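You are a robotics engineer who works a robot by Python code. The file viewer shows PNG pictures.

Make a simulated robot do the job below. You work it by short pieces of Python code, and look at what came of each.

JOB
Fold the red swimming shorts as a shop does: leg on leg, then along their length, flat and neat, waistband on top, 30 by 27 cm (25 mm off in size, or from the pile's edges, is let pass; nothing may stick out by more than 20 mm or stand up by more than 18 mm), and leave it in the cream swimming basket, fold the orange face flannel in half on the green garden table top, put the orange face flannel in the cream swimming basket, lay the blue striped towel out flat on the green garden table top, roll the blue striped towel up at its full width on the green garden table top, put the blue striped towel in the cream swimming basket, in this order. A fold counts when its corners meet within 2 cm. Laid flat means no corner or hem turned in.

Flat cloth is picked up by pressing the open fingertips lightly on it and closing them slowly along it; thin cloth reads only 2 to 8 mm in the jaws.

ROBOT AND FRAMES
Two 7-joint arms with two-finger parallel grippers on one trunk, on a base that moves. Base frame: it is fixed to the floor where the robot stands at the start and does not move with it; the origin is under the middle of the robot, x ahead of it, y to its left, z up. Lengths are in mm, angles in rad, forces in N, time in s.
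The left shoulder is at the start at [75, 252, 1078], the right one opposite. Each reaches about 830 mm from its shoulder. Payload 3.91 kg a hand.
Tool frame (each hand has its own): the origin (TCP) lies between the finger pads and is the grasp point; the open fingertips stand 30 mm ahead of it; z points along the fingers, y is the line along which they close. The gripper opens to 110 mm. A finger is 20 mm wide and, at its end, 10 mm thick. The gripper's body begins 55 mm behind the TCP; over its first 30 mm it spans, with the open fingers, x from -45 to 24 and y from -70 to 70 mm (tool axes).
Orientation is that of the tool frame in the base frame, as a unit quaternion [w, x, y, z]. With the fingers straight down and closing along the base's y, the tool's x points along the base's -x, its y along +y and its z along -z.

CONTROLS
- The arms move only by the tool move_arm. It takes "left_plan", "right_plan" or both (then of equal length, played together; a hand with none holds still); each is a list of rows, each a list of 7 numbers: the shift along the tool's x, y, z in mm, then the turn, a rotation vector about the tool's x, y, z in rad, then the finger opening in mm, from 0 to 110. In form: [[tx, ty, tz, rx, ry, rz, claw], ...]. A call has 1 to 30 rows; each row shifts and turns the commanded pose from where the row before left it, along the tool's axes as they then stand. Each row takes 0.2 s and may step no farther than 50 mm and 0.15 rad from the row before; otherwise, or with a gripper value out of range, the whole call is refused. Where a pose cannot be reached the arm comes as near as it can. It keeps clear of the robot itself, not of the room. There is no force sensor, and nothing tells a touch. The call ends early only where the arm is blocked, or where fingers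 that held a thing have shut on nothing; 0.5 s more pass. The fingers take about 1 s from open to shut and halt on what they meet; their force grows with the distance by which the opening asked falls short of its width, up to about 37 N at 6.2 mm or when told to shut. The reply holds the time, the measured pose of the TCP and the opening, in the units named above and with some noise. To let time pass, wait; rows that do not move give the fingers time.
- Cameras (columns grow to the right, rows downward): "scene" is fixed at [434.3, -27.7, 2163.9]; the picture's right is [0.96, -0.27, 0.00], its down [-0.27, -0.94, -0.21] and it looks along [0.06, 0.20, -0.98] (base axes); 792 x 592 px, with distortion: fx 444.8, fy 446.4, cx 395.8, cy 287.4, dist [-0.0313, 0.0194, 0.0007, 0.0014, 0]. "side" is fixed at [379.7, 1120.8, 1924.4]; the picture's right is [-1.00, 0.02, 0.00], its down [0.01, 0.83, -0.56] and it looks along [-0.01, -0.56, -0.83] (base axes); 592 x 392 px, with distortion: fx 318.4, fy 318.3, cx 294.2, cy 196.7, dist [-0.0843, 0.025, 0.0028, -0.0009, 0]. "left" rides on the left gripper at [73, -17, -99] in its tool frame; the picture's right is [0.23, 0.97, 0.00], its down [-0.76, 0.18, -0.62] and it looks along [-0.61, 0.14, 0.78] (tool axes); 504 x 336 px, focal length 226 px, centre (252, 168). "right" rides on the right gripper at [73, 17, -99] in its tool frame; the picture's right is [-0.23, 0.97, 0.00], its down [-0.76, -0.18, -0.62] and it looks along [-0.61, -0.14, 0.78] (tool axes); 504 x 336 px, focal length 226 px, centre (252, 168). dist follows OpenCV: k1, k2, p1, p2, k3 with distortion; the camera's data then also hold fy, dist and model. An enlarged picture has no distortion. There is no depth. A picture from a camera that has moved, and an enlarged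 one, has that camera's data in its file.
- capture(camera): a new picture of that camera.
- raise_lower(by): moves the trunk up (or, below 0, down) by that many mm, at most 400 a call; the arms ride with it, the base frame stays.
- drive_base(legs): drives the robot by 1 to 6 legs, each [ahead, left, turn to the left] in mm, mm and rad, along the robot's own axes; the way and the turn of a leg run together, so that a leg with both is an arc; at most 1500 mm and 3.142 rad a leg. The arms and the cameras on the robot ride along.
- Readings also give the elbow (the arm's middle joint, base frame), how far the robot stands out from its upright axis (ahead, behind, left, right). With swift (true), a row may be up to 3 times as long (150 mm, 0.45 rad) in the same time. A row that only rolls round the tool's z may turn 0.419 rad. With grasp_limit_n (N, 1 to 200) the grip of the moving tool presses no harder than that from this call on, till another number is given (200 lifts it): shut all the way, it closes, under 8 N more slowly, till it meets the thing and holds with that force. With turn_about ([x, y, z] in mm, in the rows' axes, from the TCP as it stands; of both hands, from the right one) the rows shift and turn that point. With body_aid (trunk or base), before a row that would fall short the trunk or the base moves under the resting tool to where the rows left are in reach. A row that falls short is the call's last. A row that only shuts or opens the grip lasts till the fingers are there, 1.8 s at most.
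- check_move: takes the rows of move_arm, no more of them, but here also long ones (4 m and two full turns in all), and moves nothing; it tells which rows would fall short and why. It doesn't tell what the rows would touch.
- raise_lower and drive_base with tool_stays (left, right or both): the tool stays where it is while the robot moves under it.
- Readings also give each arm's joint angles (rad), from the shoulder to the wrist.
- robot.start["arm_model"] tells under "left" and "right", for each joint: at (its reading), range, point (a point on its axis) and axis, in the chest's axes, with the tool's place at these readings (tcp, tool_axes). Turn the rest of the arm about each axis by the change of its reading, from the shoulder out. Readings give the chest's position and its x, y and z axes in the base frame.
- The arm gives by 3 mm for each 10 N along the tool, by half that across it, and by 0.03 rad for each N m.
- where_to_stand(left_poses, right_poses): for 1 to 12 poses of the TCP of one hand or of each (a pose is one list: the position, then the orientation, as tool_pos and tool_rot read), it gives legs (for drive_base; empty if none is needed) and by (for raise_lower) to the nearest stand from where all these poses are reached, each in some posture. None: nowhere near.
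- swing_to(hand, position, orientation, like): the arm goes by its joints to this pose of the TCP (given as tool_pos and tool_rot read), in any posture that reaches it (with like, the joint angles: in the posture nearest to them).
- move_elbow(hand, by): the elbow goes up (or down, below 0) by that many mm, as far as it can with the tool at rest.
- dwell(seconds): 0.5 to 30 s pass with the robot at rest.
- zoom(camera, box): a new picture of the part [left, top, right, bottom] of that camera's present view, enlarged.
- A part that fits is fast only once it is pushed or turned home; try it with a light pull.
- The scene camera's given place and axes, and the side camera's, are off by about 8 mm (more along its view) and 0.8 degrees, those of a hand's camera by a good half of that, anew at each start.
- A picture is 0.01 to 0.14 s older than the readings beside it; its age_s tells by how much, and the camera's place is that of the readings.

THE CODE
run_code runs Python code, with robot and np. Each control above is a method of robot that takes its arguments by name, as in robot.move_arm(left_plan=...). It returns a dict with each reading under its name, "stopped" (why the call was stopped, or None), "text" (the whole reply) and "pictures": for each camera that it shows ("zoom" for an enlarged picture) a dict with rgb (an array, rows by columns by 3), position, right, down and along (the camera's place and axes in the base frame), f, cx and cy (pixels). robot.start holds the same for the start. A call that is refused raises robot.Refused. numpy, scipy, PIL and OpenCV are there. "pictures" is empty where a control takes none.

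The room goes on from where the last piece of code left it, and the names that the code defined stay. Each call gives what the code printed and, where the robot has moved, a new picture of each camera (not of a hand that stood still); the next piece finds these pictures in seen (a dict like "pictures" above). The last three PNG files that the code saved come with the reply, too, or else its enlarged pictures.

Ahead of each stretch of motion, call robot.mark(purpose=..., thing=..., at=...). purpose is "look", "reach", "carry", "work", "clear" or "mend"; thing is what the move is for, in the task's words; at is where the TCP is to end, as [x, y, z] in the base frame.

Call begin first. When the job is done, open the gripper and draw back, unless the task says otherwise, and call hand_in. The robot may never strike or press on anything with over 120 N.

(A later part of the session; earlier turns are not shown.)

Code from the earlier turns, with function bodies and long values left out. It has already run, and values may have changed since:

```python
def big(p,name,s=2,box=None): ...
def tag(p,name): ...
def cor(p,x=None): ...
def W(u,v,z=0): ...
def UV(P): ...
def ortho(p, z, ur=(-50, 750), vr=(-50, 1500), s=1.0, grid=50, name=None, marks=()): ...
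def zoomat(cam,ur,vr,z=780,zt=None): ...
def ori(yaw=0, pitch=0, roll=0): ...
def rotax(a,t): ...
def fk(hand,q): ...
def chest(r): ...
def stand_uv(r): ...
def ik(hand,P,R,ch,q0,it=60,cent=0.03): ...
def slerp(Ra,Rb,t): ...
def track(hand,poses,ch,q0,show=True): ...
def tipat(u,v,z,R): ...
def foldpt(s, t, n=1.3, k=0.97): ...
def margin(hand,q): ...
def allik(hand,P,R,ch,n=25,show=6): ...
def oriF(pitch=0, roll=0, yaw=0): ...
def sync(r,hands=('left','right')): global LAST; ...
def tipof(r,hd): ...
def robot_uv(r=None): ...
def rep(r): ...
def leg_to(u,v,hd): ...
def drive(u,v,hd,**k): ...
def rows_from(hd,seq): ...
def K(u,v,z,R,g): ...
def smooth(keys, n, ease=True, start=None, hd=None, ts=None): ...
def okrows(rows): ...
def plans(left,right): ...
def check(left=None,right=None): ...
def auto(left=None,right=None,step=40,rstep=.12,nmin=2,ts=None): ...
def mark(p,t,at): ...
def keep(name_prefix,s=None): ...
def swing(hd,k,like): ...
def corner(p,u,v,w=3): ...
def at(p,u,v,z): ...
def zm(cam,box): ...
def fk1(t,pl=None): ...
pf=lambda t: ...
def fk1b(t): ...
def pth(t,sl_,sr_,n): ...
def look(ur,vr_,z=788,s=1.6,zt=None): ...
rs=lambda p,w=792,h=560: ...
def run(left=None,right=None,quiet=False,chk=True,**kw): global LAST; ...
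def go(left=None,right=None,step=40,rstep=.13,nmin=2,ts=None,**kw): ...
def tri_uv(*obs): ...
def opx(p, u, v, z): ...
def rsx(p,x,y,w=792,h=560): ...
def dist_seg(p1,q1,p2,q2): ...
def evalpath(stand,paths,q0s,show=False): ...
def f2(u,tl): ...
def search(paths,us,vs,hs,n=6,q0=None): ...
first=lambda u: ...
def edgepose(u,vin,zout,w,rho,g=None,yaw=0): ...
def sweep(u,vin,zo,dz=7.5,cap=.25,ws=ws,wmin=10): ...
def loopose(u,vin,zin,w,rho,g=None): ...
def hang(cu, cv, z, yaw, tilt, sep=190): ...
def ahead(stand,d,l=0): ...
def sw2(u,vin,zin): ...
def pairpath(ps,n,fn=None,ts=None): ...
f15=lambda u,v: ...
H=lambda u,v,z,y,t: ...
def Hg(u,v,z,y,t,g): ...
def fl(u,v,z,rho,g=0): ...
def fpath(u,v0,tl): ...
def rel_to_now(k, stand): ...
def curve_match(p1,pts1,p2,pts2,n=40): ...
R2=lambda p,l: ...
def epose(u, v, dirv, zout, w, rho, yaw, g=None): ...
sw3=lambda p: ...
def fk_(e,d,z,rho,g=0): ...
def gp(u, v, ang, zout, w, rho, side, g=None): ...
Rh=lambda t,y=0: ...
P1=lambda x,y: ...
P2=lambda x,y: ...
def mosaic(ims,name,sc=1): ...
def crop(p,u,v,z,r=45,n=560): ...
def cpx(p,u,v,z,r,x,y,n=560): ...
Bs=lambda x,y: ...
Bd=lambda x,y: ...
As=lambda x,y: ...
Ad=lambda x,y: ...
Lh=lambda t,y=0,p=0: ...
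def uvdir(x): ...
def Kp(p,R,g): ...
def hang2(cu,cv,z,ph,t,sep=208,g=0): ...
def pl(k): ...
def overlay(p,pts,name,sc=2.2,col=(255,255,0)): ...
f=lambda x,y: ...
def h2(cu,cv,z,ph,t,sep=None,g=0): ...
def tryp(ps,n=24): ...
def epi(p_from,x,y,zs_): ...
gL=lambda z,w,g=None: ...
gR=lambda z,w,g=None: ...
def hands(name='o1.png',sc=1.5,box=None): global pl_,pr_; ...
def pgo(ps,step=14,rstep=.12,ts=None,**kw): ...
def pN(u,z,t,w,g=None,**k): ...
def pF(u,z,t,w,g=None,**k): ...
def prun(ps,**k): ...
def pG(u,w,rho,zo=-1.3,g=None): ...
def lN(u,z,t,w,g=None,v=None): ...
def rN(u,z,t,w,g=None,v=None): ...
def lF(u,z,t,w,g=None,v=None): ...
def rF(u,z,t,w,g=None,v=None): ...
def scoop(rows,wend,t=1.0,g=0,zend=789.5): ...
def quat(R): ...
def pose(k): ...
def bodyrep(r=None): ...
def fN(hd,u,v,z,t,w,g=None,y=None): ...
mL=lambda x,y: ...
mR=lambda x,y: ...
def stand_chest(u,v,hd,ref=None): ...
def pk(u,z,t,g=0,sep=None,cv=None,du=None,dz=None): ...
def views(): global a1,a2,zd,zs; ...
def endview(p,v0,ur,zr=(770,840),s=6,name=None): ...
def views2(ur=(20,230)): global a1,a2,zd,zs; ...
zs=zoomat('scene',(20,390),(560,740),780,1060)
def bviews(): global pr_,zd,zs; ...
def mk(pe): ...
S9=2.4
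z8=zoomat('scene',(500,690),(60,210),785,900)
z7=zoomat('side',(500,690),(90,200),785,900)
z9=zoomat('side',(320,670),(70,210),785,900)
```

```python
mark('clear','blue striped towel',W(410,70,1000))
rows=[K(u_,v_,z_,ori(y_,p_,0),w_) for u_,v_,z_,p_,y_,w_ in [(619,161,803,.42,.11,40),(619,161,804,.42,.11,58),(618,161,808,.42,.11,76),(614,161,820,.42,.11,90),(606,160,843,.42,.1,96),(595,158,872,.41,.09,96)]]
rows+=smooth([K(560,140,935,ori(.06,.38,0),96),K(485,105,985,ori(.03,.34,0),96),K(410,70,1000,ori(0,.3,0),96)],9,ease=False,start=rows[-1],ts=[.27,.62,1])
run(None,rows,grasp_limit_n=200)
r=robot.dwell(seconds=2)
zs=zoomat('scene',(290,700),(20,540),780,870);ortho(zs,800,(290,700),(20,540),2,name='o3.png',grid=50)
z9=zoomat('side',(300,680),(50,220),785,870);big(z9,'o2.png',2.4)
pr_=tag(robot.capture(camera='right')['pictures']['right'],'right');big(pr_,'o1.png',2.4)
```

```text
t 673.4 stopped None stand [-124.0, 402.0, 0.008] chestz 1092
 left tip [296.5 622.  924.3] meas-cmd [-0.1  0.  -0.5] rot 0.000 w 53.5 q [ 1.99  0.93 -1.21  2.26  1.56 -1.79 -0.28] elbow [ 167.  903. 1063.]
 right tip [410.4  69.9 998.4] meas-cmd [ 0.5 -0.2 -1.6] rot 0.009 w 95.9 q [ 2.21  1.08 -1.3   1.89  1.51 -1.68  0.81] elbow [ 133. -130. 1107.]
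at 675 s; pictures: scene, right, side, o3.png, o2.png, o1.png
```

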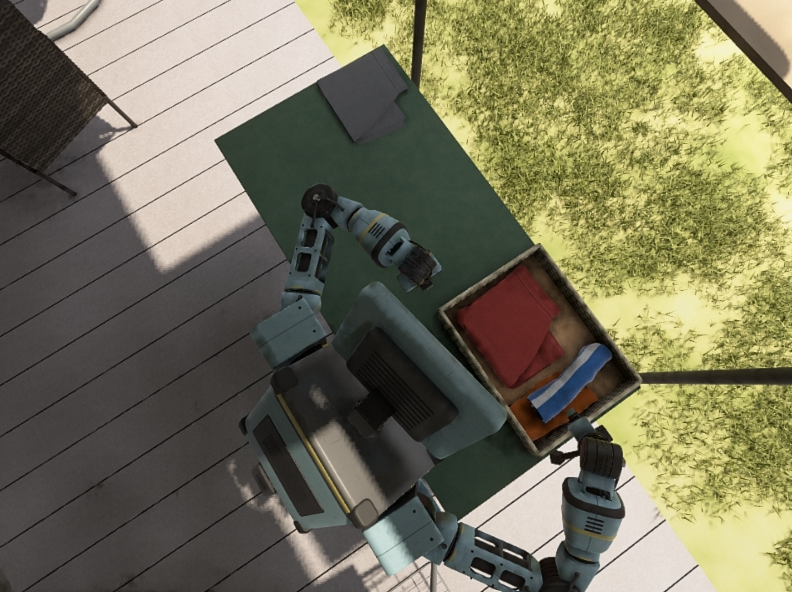

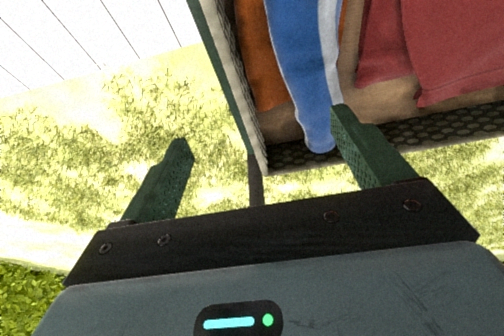

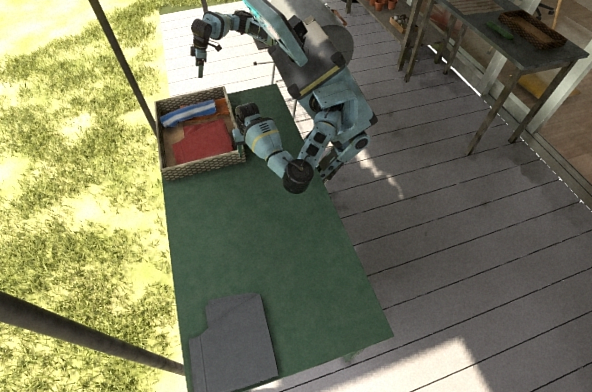

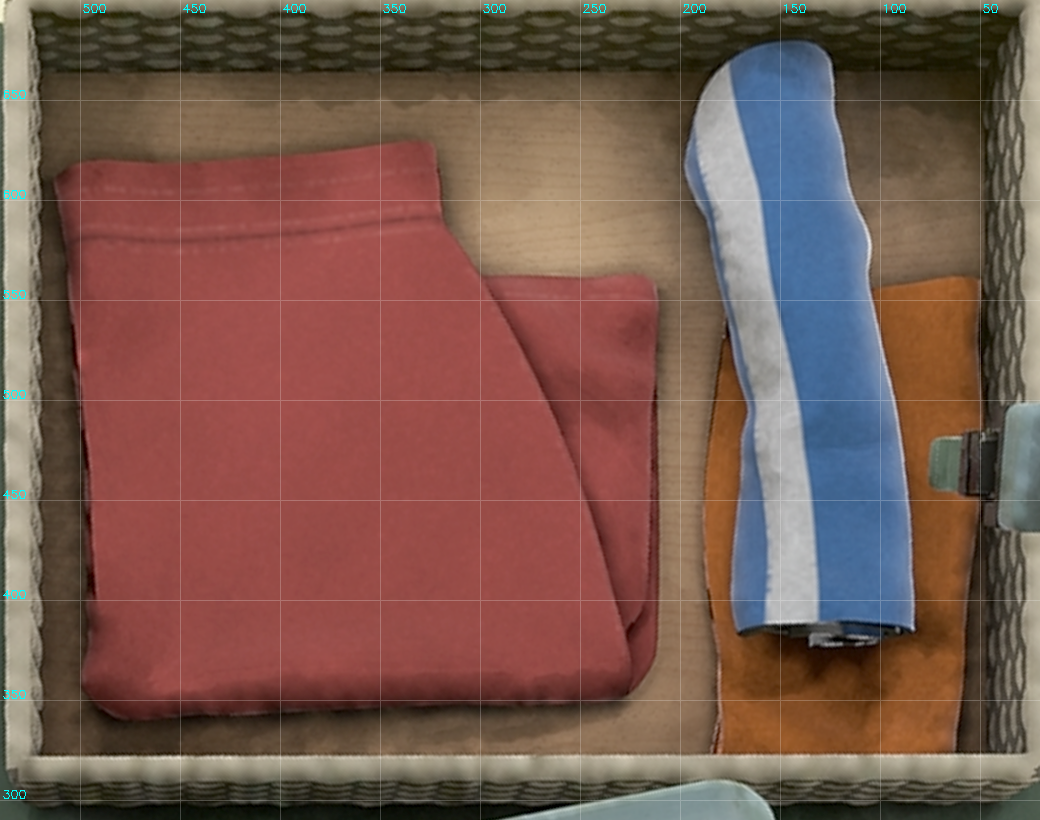

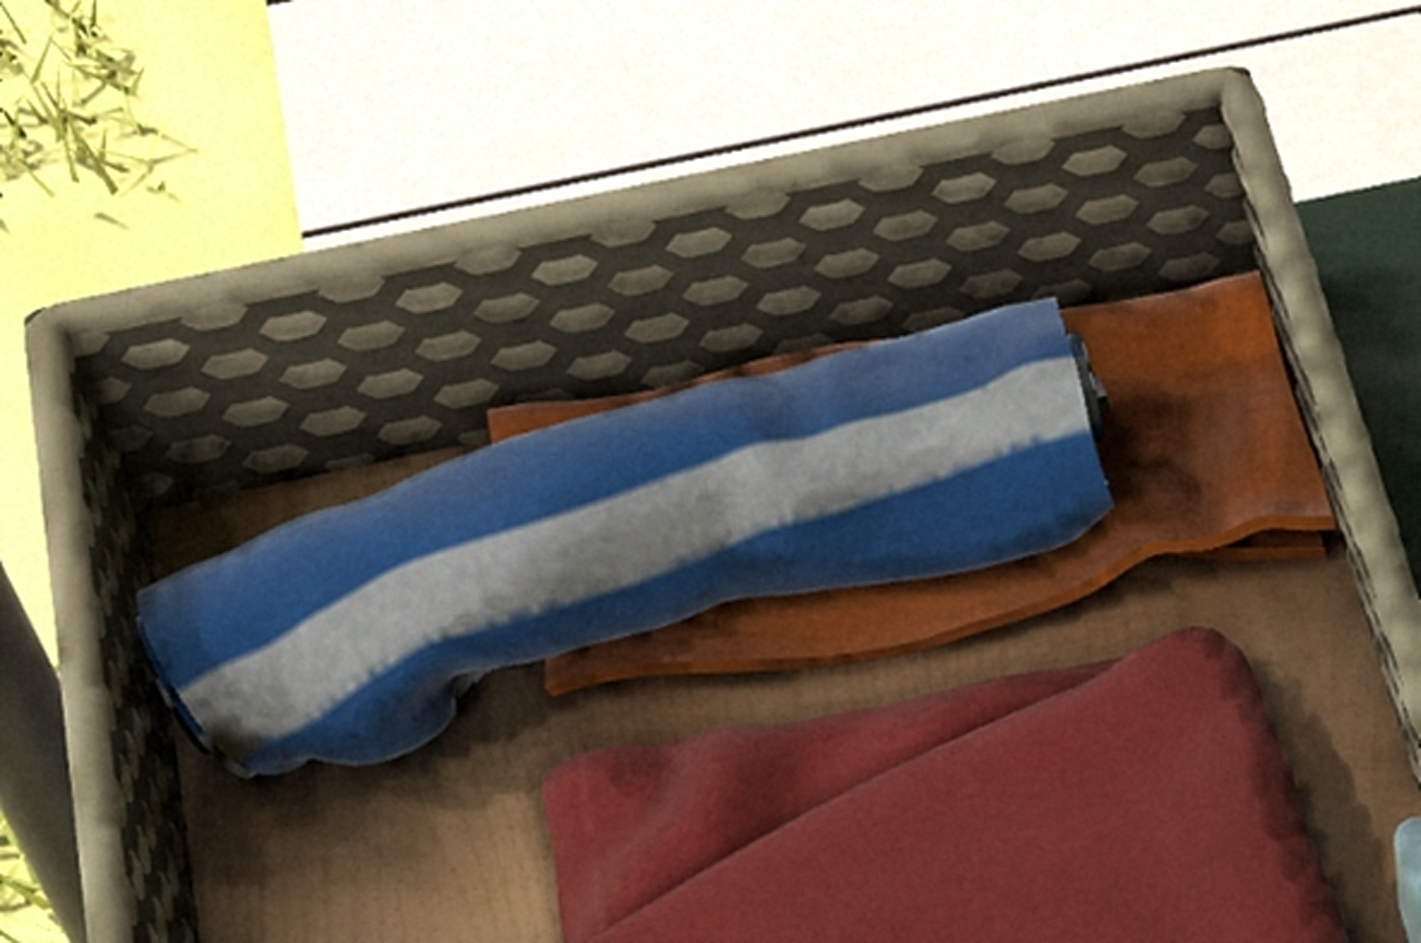

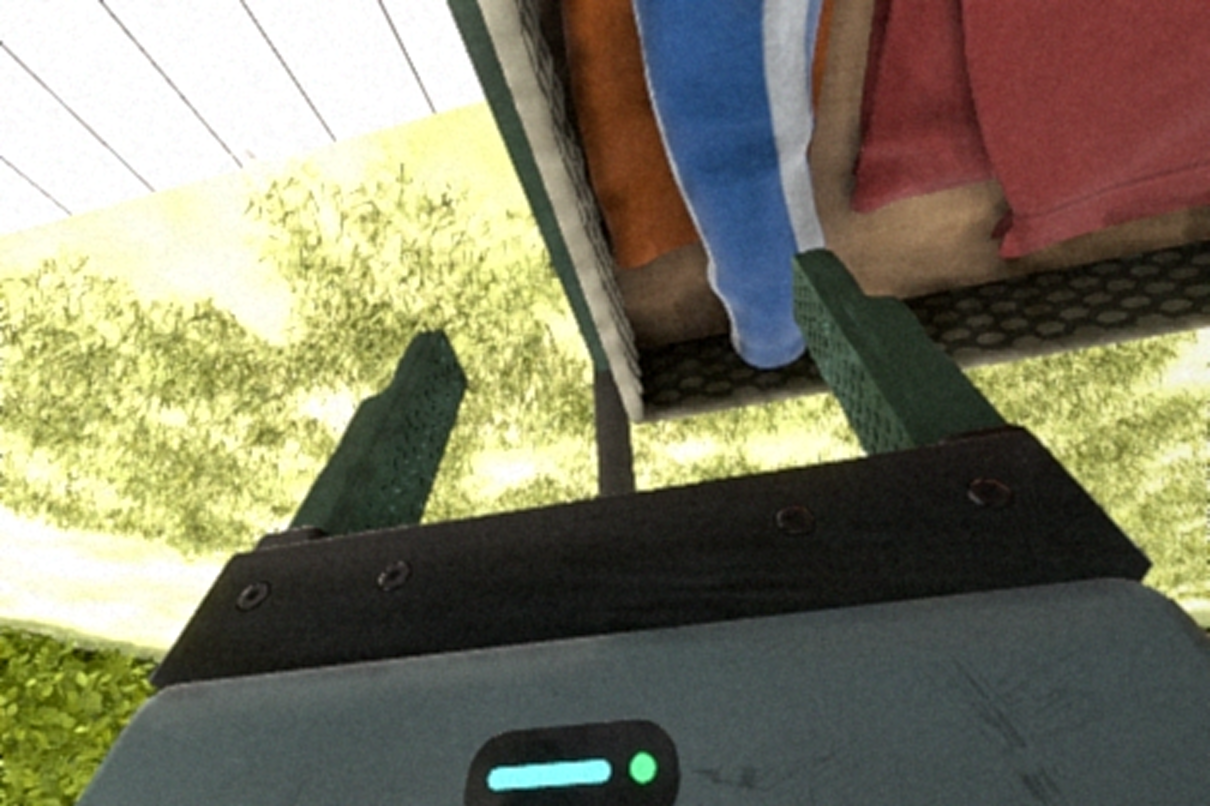

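```python
from PIL import Image
r = robot.capture(camera="scene")
Image.fromarray(r["pictures"]["scene"]["rgb"]).save("final_scene.png")
r2 = robot.capture(camera="side")
Image.fromarray(r2["pictures"]["side"]["rgb"]).save("final_side.png")
print(r["text"][:1500])
```

```text
taken
at 675 s; pictures: final_scene.png, final_side.png
```

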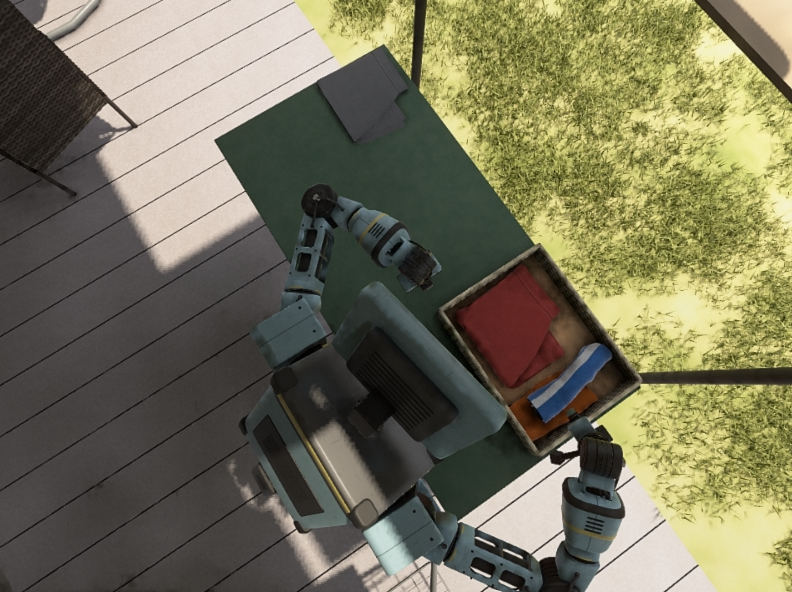

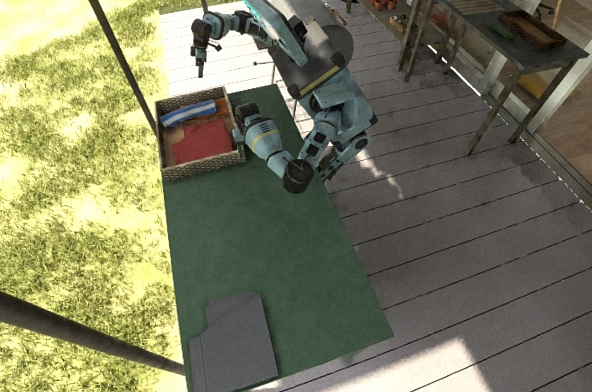

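```python
z1 = robot.zoom(camera="scene", box=[420, 235, 660, 465])
Image.fromarray(z1["pictures"]["zoom"]["rgb"]).save("final_z1.png")
z2 = robot.zoom(camera="side", box=[140, 75, 270, 190])
Image.fromarray(z2["pictures"]["zoom"]["rgb"]).save("final_z2.png")
```

```text
at 675 s; pictures: final_z1.png, final_z2.png
```

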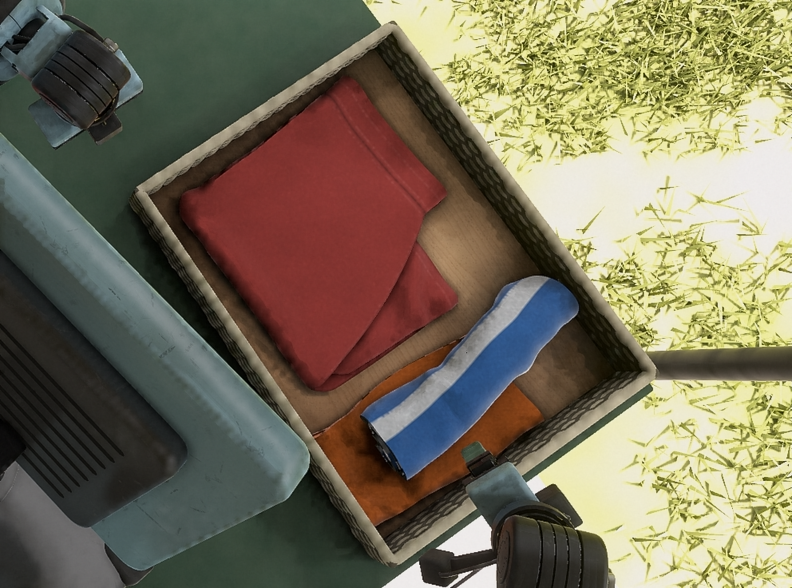

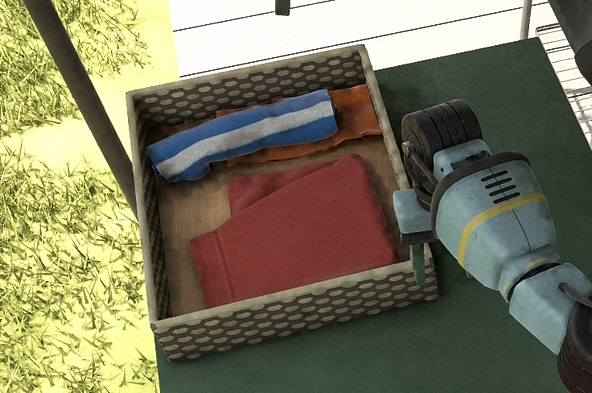

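Request:
hand_in()

```text
Handed in.
```

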